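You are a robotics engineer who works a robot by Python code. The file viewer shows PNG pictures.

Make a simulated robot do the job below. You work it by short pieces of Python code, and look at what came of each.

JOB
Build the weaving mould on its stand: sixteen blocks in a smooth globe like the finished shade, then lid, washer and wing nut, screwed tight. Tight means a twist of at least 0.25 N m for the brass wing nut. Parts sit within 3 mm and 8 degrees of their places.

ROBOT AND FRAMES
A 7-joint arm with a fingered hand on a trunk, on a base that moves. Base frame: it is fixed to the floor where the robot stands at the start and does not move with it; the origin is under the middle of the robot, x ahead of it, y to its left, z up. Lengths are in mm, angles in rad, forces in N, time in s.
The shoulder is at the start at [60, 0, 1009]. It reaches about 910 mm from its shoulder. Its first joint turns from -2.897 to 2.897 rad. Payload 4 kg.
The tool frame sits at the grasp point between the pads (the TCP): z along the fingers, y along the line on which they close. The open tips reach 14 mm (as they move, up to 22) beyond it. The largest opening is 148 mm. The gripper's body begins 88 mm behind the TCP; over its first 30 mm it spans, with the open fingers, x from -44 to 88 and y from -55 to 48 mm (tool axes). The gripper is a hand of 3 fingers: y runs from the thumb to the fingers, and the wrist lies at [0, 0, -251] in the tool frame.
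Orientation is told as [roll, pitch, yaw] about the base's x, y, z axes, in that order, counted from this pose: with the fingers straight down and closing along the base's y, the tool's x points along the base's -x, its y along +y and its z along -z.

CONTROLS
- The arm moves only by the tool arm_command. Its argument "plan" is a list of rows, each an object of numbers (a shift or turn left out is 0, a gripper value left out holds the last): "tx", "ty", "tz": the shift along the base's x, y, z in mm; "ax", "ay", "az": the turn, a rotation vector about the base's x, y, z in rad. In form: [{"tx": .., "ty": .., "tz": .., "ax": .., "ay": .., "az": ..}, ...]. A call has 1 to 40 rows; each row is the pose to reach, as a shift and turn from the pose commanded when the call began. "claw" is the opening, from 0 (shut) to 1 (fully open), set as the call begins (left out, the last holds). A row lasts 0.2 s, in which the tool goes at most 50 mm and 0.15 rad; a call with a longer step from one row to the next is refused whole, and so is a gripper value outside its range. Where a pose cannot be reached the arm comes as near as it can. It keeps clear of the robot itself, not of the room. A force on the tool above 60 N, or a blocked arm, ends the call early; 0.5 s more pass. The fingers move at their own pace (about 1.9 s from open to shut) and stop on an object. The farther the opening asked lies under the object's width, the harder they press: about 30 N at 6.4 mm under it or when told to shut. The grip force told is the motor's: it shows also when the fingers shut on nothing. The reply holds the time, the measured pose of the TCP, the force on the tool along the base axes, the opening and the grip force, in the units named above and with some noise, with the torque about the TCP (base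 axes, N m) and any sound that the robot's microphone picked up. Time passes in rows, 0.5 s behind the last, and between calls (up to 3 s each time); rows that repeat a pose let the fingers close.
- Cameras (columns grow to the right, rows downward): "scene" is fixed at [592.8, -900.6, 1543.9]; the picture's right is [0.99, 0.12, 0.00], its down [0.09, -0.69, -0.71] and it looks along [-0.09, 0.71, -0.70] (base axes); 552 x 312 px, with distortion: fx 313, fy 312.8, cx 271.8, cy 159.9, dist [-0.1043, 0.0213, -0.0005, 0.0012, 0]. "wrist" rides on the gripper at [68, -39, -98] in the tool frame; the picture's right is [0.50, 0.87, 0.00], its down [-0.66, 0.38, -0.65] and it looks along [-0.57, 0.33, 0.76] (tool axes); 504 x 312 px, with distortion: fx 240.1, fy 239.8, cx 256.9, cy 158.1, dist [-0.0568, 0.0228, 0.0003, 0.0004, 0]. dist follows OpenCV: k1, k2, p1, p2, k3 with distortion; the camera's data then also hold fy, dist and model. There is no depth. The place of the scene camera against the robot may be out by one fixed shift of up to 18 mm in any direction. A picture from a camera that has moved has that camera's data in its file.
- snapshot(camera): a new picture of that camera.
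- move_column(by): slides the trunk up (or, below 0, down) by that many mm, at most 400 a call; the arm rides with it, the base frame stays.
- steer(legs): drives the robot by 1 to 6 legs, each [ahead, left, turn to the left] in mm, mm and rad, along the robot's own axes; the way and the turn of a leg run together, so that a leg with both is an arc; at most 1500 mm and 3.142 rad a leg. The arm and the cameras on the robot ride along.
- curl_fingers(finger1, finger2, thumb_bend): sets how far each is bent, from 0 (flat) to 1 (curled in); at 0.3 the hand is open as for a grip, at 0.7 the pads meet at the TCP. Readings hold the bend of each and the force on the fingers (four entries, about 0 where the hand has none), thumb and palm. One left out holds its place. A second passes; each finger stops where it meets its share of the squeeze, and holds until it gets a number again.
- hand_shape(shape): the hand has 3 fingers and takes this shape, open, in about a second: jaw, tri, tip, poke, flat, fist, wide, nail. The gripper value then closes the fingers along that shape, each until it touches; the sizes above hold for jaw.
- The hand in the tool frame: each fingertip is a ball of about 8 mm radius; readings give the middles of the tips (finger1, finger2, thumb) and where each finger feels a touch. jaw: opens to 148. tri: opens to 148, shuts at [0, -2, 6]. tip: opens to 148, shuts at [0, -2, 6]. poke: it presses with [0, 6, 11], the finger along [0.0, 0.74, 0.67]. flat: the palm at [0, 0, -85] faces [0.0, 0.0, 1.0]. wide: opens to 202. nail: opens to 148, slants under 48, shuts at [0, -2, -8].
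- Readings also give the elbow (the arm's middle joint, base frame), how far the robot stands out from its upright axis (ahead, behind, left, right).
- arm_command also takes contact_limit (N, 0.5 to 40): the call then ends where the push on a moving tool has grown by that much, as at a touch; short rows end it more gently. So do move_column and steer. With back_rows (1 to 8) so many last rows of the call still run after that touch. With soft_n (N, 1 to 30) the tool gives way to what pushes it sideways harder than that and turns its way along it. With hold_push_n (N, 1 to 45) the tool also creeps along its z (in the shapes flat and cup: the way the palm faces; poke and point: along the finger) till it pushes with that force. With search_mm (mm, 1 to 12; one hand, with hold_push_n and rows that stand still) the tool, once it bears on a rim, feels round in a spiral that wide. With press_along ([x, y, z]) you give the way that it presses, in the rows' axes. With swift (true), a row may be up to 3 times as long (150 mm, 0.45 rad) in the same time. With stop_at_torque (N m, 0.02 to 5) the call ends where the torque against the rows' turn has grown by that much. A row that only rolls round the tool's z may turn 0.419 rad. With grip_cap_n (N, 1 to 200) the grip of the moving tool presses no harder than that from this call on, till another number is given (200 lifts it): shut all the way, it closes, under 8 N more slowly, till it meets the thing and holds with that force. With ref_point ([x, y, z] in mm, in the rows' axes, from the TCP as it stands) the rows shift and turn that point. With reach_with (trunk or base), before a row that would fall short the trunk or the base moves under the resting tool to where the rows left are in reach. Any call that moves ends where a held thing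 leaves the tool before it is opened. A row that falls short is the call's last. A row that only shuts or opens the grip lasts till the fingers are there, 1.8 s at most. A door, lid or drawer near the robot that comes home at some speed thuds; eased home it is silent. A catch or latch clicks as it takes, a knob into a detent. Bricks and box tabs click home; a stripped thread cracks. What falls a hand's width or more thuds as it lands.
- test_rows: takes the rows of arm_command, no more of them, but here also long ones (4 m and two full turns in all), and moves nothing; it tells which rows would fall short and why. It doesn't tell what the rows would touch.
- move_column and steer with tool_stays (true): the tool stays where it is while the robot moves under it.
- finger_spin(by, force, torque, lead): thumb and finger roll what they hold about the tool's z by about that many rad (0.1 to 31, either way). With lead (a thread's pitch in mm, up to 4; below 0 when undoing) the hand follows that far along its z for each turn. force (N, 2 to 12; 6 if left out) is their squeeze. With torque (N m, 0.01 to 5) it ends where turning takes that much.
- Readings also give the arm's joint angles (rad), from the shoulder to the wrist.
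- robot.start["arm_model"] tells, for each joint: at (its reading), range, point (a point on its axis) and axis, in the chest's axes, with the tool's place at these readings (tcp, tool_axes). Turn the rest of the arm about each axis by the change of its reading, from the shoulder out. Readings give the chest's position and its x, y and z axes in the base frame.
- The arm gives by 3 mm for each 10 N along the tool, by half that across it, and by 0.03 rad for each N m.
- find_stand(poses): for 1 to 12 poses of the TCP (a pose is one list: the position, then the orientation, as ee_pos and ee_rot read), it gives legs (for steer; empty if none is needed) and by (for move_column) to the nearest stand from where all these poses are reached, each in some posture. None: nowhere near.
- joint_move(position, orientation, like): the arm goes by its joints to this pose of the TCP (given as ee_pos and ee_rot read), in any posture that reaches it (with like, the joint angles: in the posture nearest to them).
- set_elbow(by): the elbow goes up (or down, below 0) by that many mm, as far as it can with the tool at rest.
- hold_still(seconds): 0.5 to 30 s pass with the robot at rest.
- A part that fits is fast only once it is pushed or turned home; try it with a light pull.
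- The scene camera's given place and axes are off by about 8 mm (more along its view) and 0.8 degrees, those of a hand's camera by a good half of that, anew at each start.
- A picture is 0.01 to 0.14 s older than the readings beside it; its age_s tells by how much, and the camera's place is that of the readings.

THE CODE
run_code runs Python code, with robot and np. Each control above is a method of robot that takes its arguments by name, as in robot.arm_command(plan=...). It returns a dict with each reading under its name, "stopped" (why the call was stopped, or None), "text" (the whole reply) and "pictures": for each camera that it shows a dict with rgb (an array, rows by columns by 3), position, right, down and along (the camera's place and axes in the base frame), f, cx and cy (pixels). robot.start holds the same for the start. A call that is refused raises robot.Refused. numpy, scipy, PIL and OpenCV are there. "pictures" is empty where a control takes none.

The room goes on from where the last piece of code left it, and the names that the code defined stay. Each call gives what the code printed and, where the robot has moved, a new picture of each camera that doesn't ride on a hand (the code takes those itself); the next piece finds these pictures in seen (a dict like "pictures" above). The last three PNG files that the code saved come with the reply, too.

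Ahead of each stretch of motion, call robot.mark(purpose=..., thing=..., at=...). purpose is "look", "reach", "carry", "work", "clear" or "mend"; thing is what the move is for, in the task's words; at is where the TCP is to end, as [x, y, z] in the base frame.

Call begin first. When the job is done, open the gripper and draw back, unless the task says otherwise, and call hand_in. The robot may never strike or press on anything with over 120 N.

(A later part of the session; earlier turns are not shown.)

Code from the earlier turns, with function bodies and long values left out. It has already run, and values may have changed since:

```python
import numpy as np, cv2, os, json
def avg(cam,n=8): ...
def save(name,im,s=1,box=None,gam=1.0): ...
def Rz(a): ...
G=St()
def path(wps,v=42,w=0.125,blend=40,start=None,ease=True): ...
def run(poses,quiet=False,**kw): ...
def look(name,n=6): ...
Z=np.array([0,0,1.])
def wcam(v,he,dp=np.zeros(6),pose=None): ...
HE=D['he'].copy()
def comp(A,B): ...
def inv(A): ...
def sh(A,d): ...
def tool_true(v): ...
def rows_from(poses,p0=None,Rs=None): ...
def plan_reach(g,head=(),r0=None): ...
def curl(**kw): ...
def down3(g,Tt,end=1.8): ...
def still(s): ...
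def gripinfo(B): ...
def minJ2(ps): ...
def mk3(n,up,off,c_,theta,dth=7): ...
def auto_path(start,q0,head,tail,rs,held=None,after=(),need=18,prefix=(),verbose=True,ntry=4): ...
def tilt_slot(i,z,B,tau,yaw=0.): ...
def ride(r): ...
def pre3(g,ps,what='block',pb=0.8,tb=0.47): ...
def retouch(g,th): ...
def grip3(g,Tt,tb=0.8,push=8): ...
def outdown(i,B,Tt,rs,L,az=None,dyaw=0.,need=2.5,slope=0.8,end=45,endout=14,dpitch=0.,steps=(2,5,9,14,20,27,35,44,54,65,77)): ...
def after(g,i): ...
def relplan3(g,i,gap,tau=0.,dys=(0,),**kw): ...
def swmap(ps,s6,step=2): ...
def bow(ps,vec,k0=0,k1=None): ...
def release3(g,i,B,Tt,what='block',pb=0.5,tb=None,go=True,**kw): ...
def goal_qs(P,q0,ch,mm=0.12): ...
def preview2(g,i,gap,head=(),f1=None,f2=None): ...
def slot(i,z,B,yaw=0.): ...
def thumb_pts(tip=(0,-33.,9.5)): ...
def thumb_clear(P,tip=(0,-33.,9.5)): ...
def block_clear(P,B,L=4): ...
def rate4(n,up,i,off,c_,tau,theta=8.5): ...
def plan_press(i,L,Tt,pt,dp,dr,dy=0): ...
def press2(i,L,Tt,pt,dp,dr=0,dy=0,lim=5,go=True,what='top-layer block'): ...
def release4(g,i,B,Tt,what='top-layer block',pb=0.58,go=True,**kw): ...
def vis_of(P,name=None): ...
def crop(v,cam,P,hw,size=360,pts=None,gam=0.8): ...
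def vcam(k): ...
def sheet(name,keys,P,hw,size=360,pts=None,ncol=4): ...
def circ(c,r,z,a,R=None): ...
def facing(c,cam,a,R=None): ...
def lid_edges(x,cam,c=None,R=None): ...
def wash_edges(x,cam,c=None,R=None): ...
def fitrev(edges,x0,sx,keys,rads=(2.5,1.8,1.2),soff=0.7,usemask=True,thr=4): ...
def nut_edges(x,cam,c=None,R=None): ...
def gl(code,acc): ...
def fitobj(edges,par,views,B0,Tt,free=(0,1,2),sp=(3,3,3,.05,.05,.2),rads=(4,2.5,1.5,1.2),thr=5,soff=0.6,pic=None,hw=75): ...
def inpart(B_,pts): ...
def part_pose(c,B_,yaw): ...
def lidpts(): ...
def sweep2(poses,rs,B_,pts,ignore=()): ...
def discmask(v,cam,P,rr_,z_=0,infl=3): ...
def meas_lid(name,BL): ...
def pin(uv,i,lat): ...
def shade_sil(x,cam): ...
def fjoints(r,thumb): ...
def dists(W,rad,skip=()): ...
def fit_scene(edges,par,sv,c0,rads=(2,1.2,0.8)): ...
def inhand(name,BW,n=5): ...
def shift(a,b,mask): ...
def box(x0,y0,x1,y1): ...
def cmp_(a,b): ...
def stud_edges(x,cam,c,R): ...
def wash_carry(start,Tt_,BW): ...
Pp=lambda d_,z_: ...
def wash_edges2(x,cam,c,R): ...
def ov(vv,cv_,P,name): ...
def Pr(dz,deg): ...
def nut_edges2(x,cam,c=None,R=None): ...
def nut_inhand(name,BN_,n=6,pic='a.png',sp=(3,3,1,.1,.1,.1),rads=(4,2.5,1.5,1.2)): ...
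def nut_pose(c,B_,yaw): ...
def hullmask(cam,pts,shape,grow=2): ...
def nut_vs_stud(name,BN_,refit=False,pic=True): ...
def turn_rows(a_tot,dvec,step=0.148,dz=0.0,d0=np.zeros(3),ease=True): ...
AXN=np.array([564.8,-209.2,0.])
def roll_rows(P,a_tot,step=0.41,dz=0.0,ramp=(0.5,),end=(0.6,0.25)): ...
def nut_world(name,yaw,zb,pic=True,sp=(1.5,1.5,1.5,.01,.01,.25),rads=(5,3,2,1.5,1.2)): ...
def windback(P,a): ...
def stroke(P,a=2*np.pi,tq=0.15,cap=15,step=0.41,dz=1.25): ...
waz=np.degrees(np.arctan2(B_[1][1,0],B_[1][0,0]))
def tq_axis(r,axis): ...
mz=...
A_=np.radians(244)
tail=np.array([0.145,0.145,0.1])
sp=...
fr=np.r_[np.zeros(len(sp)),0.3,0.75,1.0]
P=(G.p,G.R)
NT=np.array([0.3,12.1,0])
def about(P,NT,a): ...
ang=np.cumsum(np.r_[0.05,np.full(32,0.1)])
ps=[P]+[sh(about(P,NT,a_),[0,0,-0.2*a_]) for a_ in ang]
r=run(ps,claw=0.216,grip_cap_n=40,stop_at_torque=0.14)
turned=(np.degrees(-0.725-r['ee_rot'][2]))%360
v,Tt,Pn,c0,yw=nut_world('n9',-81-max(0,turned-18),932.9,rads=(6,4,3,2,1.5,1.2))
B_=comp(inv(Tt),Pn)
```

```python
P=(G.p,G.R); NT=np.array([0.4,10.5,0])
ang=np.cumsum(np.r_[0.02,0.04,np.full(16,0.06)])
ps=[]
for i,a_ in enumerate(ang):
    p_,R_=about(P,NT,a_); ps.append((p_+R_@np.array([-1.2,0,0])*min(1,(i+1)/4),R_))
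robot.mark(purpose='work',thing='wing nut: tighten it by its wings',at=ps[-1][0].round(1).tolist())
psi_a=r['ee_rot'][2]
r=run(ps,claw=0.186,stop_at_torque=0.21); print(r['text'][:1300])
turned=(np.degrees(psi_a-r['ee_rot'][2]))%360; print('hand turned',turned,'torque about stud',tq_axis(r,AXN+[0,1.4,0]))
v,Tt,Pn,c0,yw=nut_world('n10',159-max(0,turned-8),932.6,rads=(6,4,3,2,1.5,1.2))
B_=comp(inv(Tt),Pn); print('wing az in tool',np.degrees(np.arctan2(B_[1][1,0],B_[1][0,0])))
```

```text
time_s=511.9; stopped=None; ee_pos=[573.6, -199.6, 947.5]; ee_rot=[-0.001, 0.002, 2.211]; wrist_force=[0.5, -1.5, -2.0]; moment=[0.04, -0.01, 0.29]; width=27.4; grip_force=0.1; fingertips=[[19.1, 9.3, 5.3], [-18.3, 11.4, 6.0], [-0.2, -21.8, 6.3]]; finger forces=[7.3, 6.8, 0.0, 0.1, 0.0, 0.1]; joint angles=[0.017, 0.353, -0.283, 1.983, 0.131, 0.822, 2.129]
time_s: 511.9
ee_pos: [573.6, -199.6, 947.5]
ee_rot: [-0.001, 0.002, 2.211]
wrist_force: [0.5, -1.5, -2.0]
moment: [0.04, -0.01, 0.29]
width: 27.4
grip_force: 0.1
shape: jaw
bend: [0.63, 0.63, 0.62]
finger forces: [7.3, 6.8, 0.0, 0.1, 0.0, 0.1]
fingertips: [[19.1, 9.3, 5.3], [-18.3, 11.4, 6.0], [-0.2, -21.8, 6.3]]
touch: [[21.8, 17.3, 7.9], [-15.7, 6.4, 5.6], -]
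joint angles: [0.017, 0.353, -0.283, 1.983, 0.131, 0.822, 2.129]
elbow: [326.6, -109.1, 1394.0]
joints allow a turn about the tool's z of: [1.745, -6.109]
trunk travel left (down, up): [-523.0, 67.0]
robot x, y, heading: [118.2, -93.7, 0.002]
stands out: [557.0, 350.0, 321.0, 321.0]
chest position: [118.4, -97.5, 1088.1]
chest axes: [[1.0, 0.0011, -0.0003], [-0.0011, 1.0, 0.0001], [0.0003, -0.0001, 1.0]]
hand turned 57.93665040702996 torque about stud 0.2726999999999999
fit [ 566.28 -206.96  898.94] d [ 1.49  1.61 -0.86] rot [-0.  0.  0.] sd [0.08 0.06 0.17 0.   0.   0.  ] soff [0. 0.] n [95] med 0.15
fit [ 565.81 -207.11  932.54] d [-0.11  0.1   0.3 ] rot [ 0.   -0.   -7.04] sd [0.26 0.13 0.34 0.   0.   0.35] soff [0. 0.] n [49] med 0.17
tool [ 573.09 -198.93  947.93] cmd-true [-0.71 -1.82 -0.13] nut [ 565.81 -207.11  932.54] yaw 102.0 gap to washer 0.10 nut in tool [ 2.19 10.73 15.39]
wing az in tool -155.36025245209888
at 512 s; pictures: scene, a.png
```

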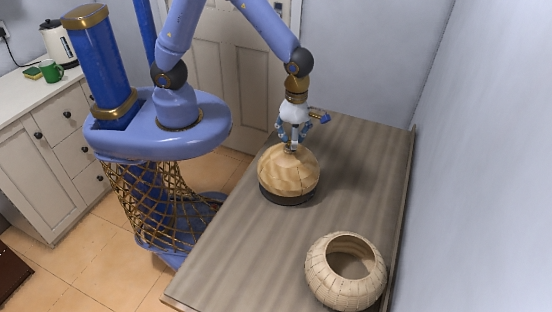

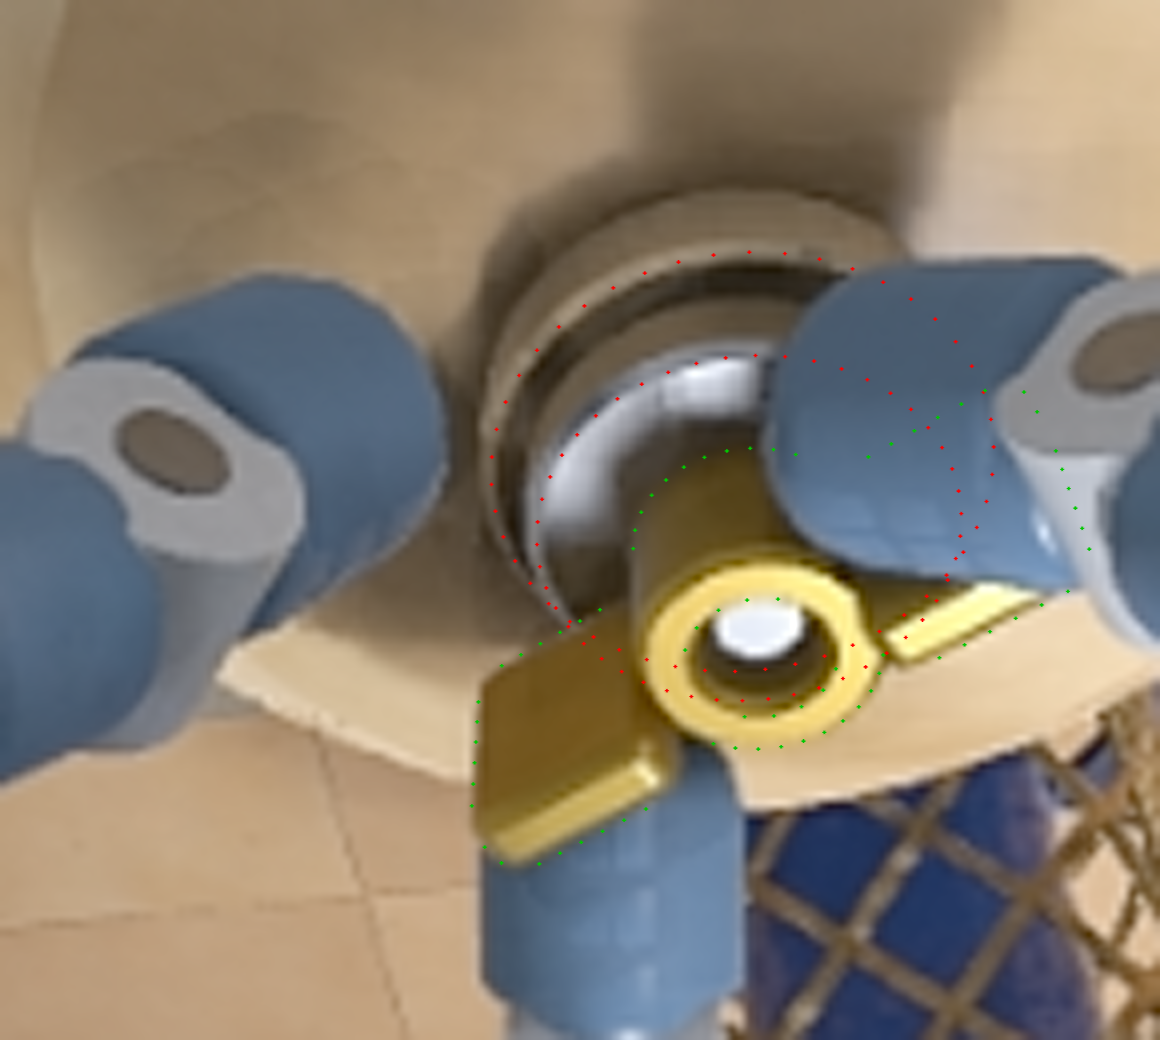

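```python
P=(G.p,G.R); NT=np.array([2.0,10.6,0])
ang=np.cumsum(np.r_[0.03,np.full(11,0.06),0.03])
ps=[]
for i,a_ in enumerate(ang):
    p_,R_=about(P,NT,a_); ps.append((p_+(R_@np.array([-0.3,0,0])-Z*0.4)*min(1,(i+1)/4),R_))
robot.mark(purpose='work',thing='wing nut: final tightening',at=ps[-1][0].round(1).tolist())
psi_a=r['ee_rot'][2]
r=run(ps,stop_at_torque=0.14); print(r['text'][:1300])
turned=(np.degrees(psi_a-r['ee_rot'][2]))%360; print('hand turned',turned,'torque about stud',tq_axis(r,np.r_[Pn[0][:2],0]))
v,Tt,Pn,c0,yw=nut_world('n11',102-max(0,turned-5),932.5,rads=(6,4,3,2,1.5,1.2))
B_=comp(inv(Tt),Pn); print('wing az in tool',np.degrees(np.arctan2(B_[1][1,0],B_[1][0,0])))
save('b.png',v['rgb'],2)
```

```text
time_s=514.2; stopped=stopped in row 10: the torque grew by the amount asked; the commanded pose is now the measured one; ee_pos=[575.7, -204.3, 948.5]; ee_rot=[0.0, 0.0, 1.761]; wrist_force=[2.1, 0.3, 0.9]; moment=[0.03, 0.04, 0.46]; width=28.0; grip_force=0.2; fingertips=[[18.9, 7.7, 6.3], [-20.4, 12.6, 6.0], [-0.2, -21.8, 6.3]]; finger forces=[11.1, 10.0, 0.0, 0.0, 0.0, 0.1]; joint angles=[-0.054, 0.374, -0.38, 1.965, 0.185, 0.833, 2.525]
time_s: 514.2
ee_pos: [575.7, -204.3, 948.5]
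ee_rot: [0.0, 0.0, 1.761]
wrist_force: [2.1, 0.3, 0.9]
moment: [0.03, 0.04, 0.46]
width: 28.0
grip_force: 0.2
shape: jaw
bend: [0.63, 0.61, 0.62]
finger forces: [11.1, 10.0, 0.0, 0.0, 0.0, 0.1]
fingertips: [[18.9, 7.7, 6.3], [-20.4, 12.6, 6.0], [-0.2, -21.8, 6.3]]
touch: [[23.4, 15.7, 4.3], [-18.0, 7.8, 5.9], -]
joint angles: [-0.054, 0.374, -0.38, 1.965, 0.185, 0.833, 2.525]
elbow: [330.9, -100.7, 1388.6]
joints allow a turn about the tool's z of: [1.222, -6.283]
trunk travel left (down, up): [-523.0, 67.0]
robot x, y, heading: [118.2, -93.7, 0.002]
stands out: [532.0, 350.0, 321.0, 321.0]
chest position: [118.2, -97.4, 1088.1]
chest axes: [[1.0, 0.0011, -0.0001], [-0.0011, 1.0, 0.0], [0.0001, 0.0, 1.0]]
stopped in row 10: the torque grew by the amount asked; the commanded pose is now the measured one
hand turned 25.783100780887043 torque about stud 0.45706822715718626
fit [ 565.86 -207.98  899.01] d [ 1.07  0.59 -0.79] rot [-0. -0.  0.] sd [0.09 0.07 0.18 0.   0.   0.  ] soff [0. 0.] n [90] med 0.2
fit [ 565.54 -208.12  932.85] d [0.03 0.1  0.65] rot [ 0.   -0.    2.66] sd [0.19 0.2  0.31 0.   0.   0.33] soff [0. 0.] n [47] med 0.13
tool [ 576.14 -204.18  948.  ] cmd-true [-0.44 -0.12  0.5 ] nut [ 565.54 -208.12  932.85] yaw 83.9 gap to washer 0.35 nut in tool [ 1.85 11.17 15.14]
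wing az in tool -162.98033998896034
at 514 s; pictures: scene, a.png, b.png
```

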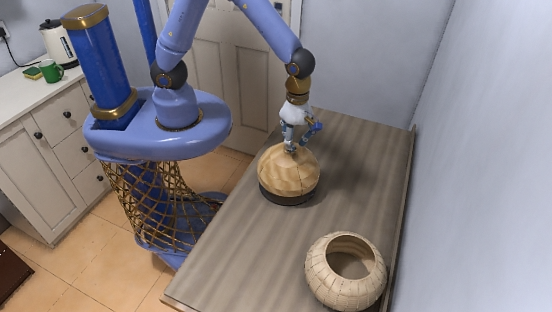

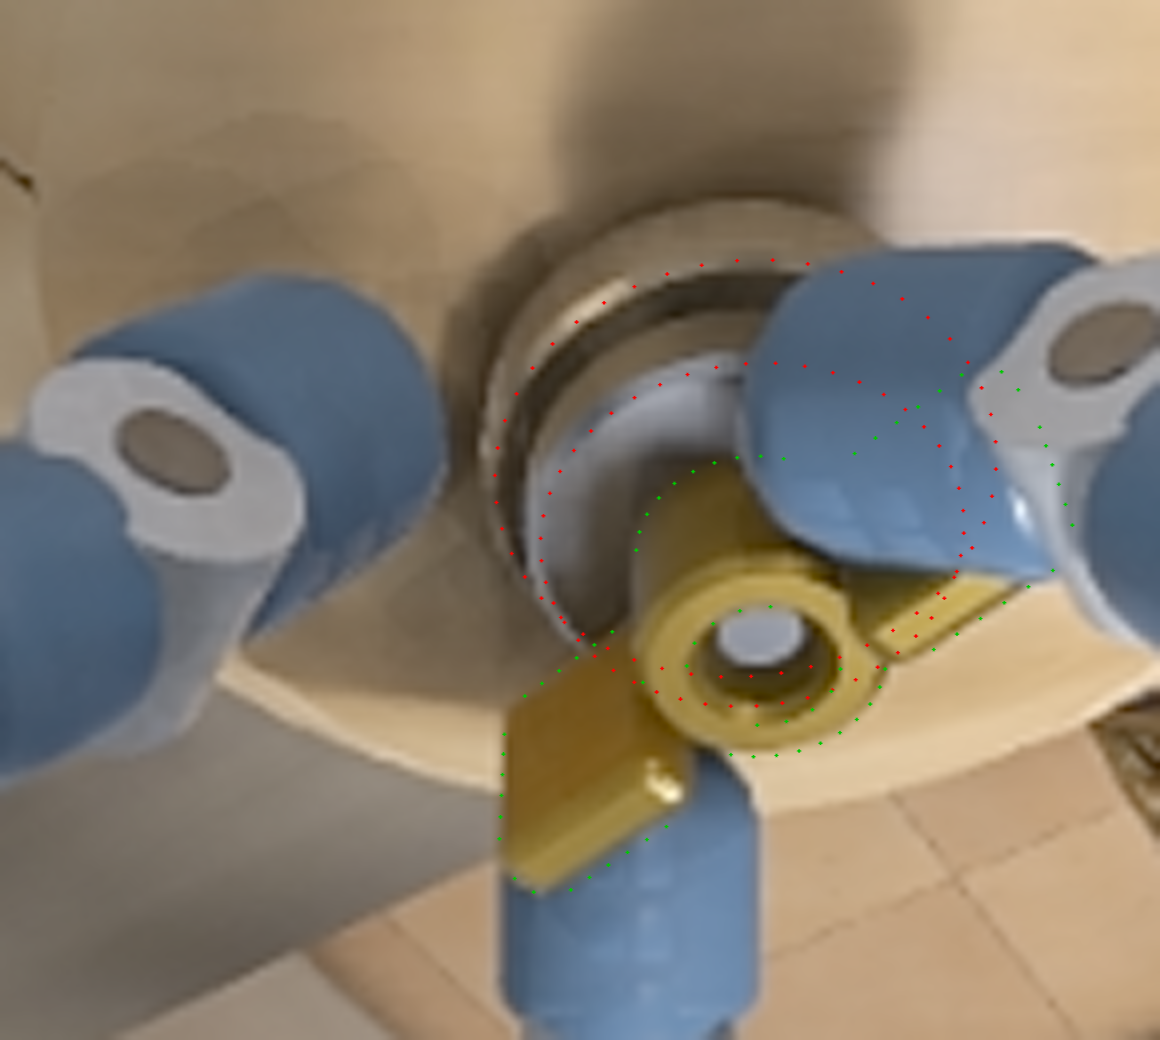

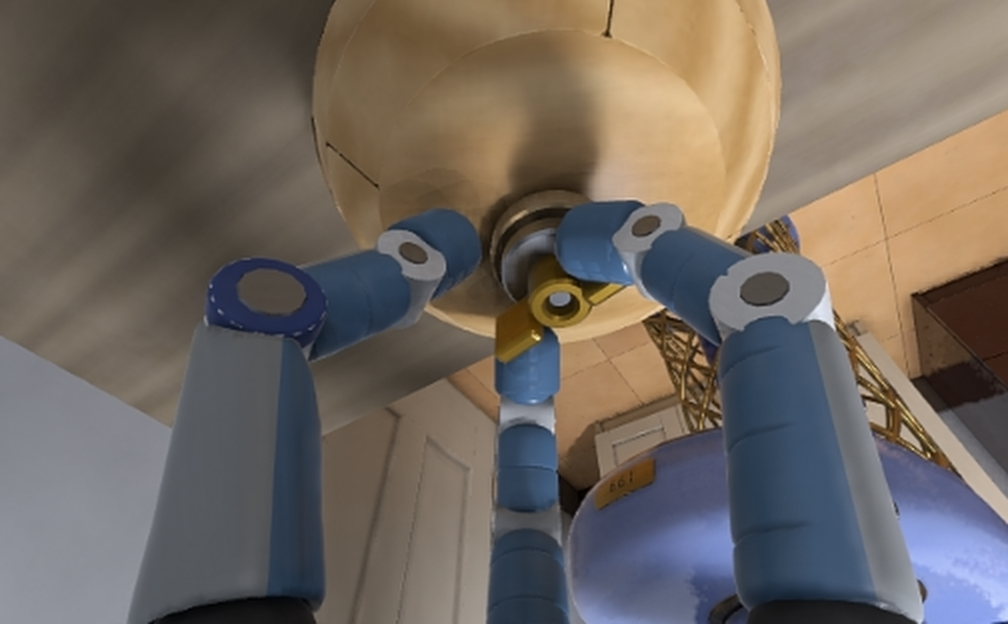

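```python
P=(G.p,G.R); NT=np.array([1.0,7.0,0])
ps=[sh(about(P,NT,-a_),[0,0,z_]) for a_,z_ in [(0.1,0),(0.24,0),(0.38,2),(0.46,12),(0.5,28),(0.52,40)]]
robot.mark(purpose='clear',thing='wing nut: let go and lift the hand',at=ps[-1][0].round(1).tolist())
r=run(ps); print(r['text'][:400]); print([l for l in r['text'].split('\n') if 'sound' in l.lower()])
v,Tt,Pn,c0,yw=nut_world('n12',84,932.5,rads=(4,3,2,1.5,1.2))
save('b.png',v['rgb'],2)
```

```text
time_s=515.9; stopped=None; ee_pos=[573.7, -200.7, 988.7]; ee_rot=[-0.002, 0.002, 2.269]; wrist_force=[-0.2, -0.3, 0.0]; moment=[-0.02, 0.04, -0.01]; width=28.2; grip_force=0.1; fingertips=[[18.0, 14.9, 5.8], [-17.4, 9.8, 5.7], [-0.2, -21.8, 6.3]]; finger forces=[0.1, 0.1, 0.0, 0.0, 0.1, 0.0]; joint angles=[0.002, 0.288, -0.298, 1.932, 0.105, 0.934, 2.093]
time_s: 515.9
ee_pos: [573.7, -200.7, 988.7]
ee_rot: [-0.002, 0.002, 2.269]
wrist_force: [-0.2, -0.3, 0.0]
moment: [-0.02, 0.04, -0.01]
width: 28.2
grip_force: 0.1
shape: jaw
bend: [0.62, 0.64, 0.62]
finger forces: [0.1, 0.1, 0.0, 0.0, 0.1, 0.0]
fingertips: [[18.0, 14.9, 5.8], [-17.4, 9.8, 5.7], [-0.2, -21.8, 6.3]]
joint angles: [0.002, 0.288, -0.298, 1.932, 0.105, 0.934, 2.093]
elbow: [308.6, -10
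[]
fit [ 563.94 -206.8   902.73] d [-0.85  1.77  2.93] rot [0. 0. 0.] sd [0.17 0.11 0.35 0.   0.   0.  ] soff [0. 0.] n [70] med 0.26
fit [ 563.73 -207.29  930.72] d [ 0.14 -0.24 -5.21] rot [ 0.    0.   -1.73] sd [0.24 0.14 0.42 0.   0.   0.35] soff [0. 0.] n [57] med 0.23
tool [ 573.04 -200.8   988.51] cmd-true [ 0.63 -0.49 -0.01] nut [ 563.73 -207.29  930.72] yaw 82.3 gap to washer -5.51 nut in tool [-1.16 11.41 57.77]
at 516 s; pictures: scene, a.png, b.png
```

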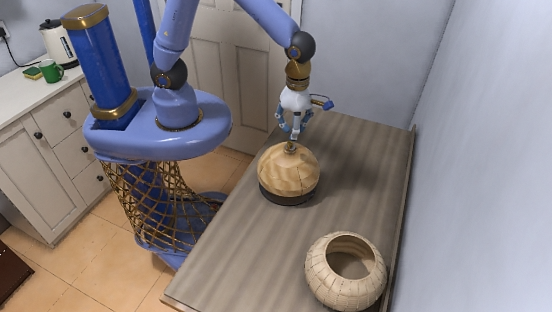

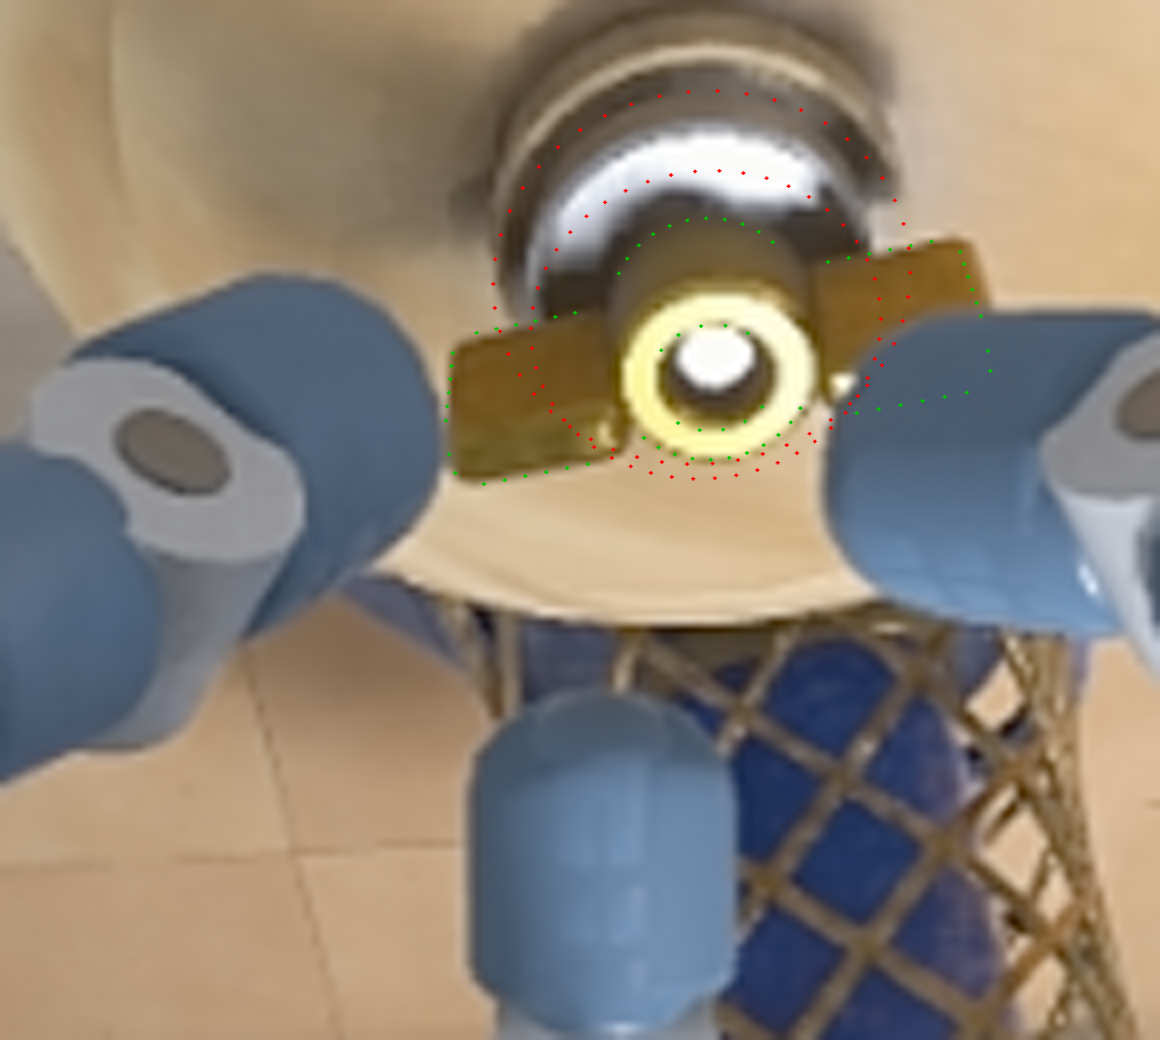

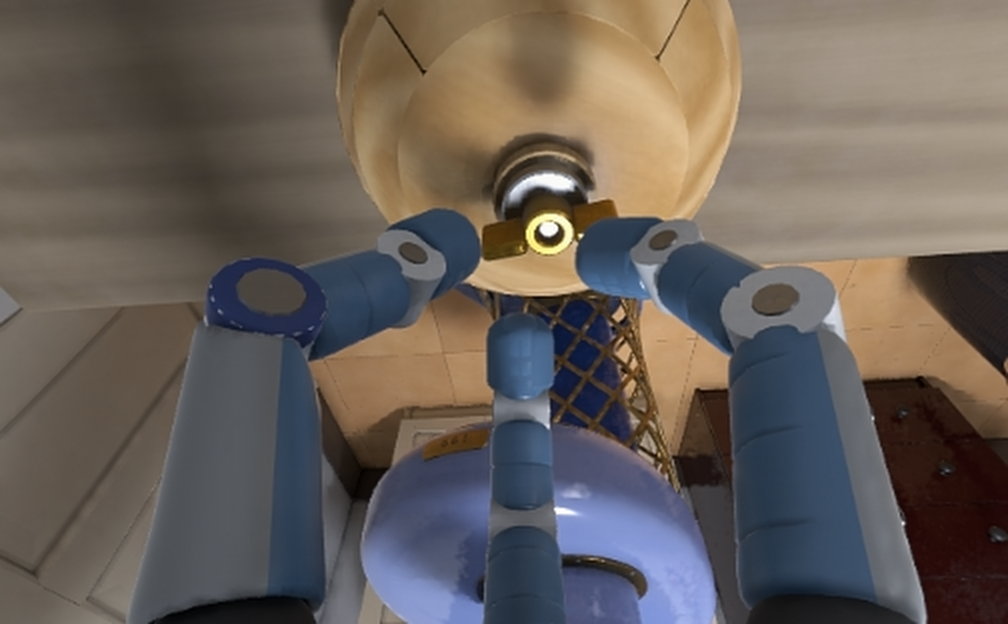

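```python
tgt=(np.array([650,-170,1075.]),G.R)
ps=path([(G.p+[8,3,35],G.R),tgt],v=35)
print(robot.test_rows(plan=rows_from(ps))['text'][:60])
robot.mark(purpose='clear',thing='finished mould: open the hand and draw back',at=tgt[0].tolist())
r=run(ps,claw=0.8,grip_cap_n=200)
v=look('final',10); Tt=tool_true(v); cam=wcam(v,HE,pose=Tt)
save('a.png',v['rgb'],2.5)
sv=avg('scene',12); save('b.png',sv['rgb'],8,(235,120,345,220),0.9); save('c.png',sv['rgb'],2)
```

```text
every row is in reach
fingertips at the last pose, as now be
time_s=517.6; stopped=None; ee_pos=[650.7, -171.3, 1074.1]; ee_rot=[-0.002, 0.002, 2.269]; wrist_force=[-0.6, 0.3, 0.8]; moment=[0.02, 0.0, 0.02]; width=117.3; grip_force=0.0; fingertips=[[57.5, 33.5, 6.6], [-57.1, 33.2, 5.3], [-0.1, -67.3, 6.2]]; finger forces=[0.0, 0.0, 0.1, 0.0, 0.0, 0.1]; joint angles=[-0.051, 0.387, -0.278, 1.497, 0.108, 1.269, 2.204]
at 518 s; pictures: scene, a.png, b.png, c.png
```

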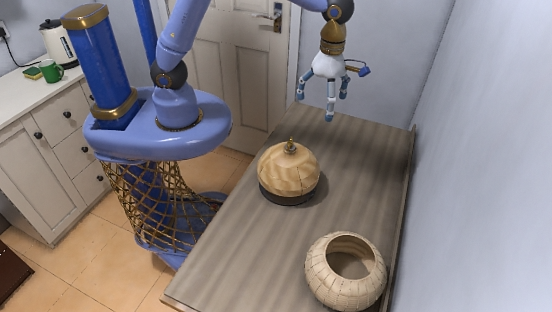

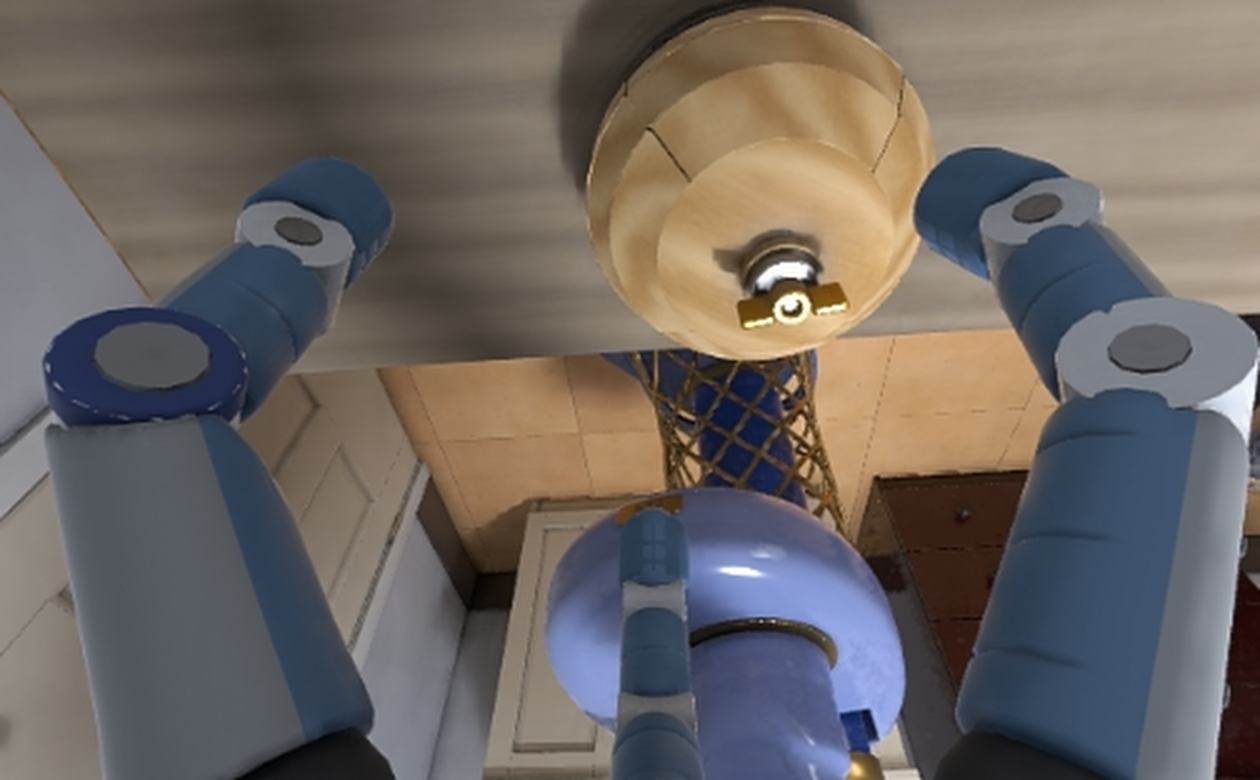

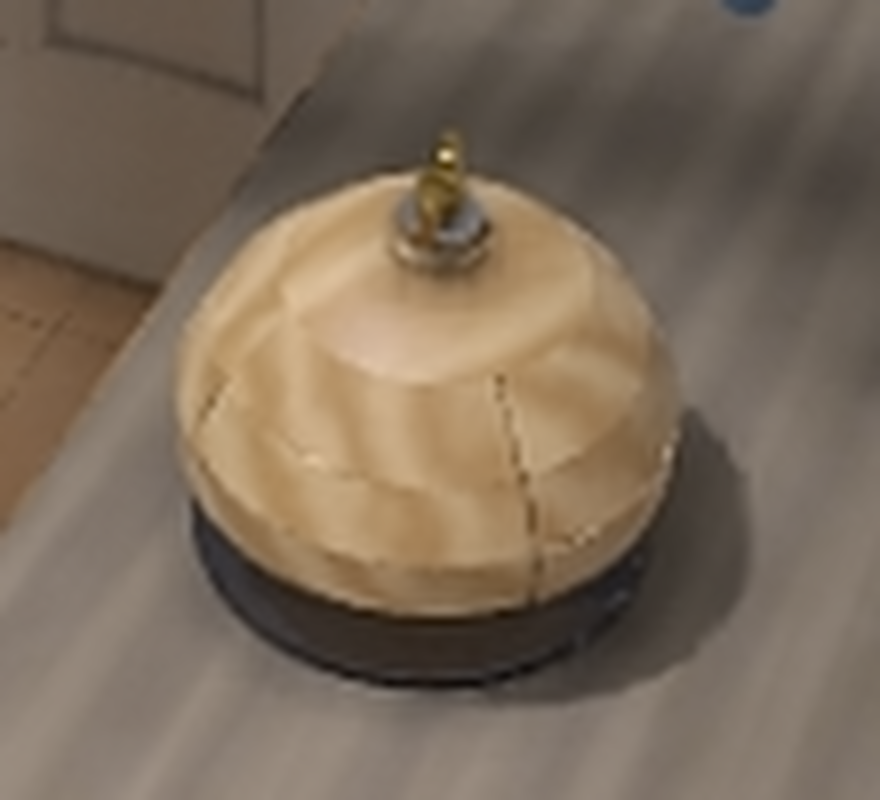

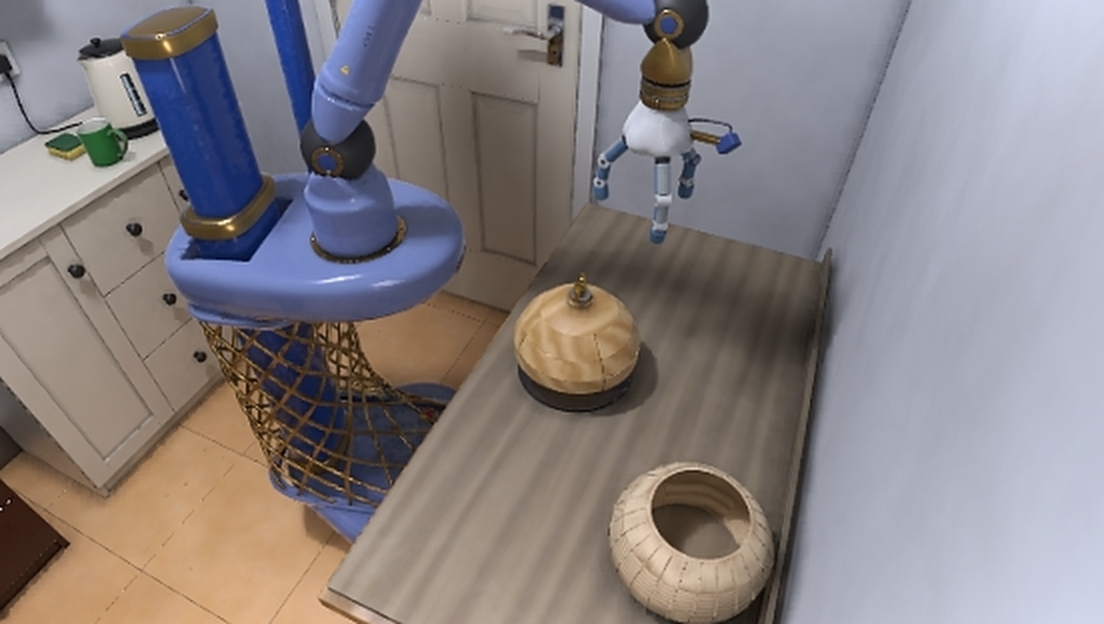

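```python
s0=robot.start['pictures']['scene']['rgb'].astype(np.float32); s1=sv['rgb'].astype(np.float32)
box=(230,110,420,312)
im=np.concatenate([s0[box[1]:box[3],box[0]:box[2]],s1[box[1]:box[3],box[0]:box[2]]],1); save('a.png',im,3.5)
g=lambda s,b:cv2.cvtColor(s[b[1]:b[3],b[0]:b[2]],cv2.COLOR_RGB2GRAY)
b=(310,240,385,308); print('shade shift px',cv2.phaseCorrelate(g(s0,b),g(s1,b),cv2.createHanningWindow((b[2]-b[0],b[3]-b[1]),cv2.CV_32F)))
print([(l['time_s'],x) for l in G.log for x in l.get('text','').split('\n') if any(k in x.lower() for k in ('sound','thud','crack','click'))])
```

```text
shade shift px ((0.5237938771054331, 0.036196475411955475), 0.9856585473484463)
[(407.7, 'heard: thud')]
at 518 s; pictures: a.png
```

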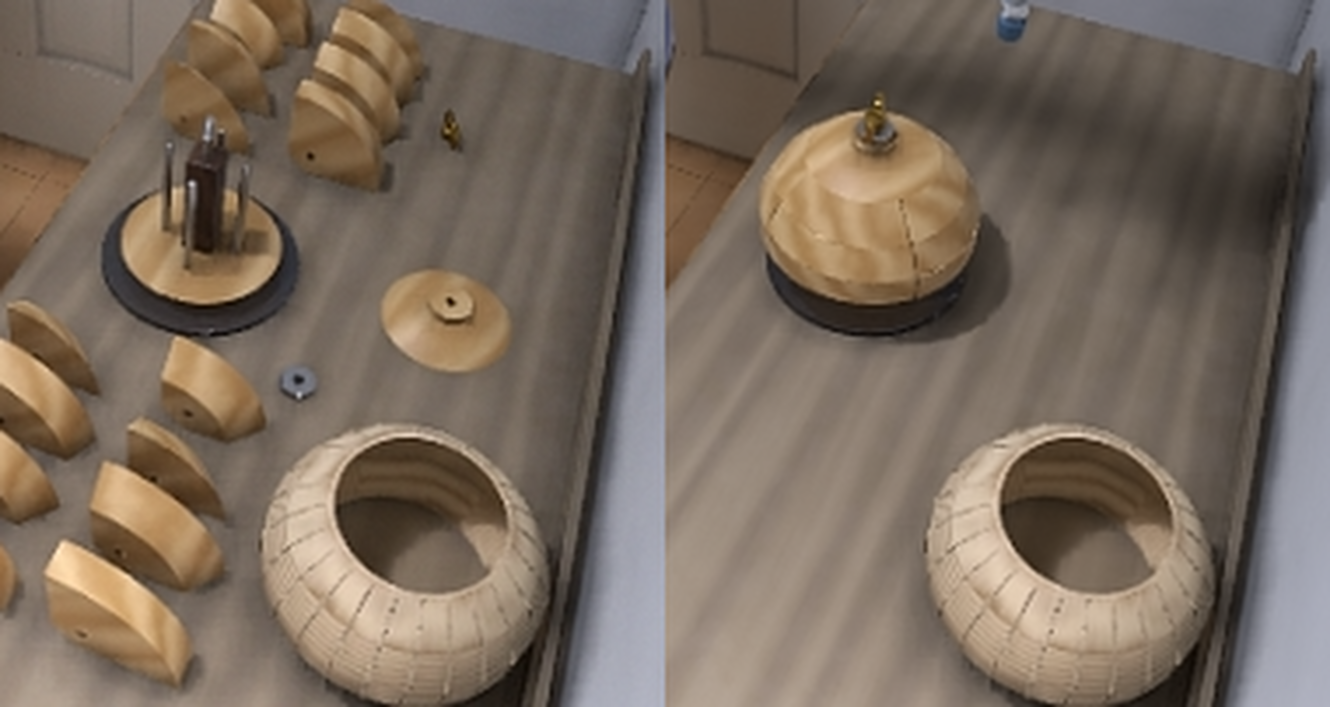

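Request:
hand_in()

```text
Handed in.
```

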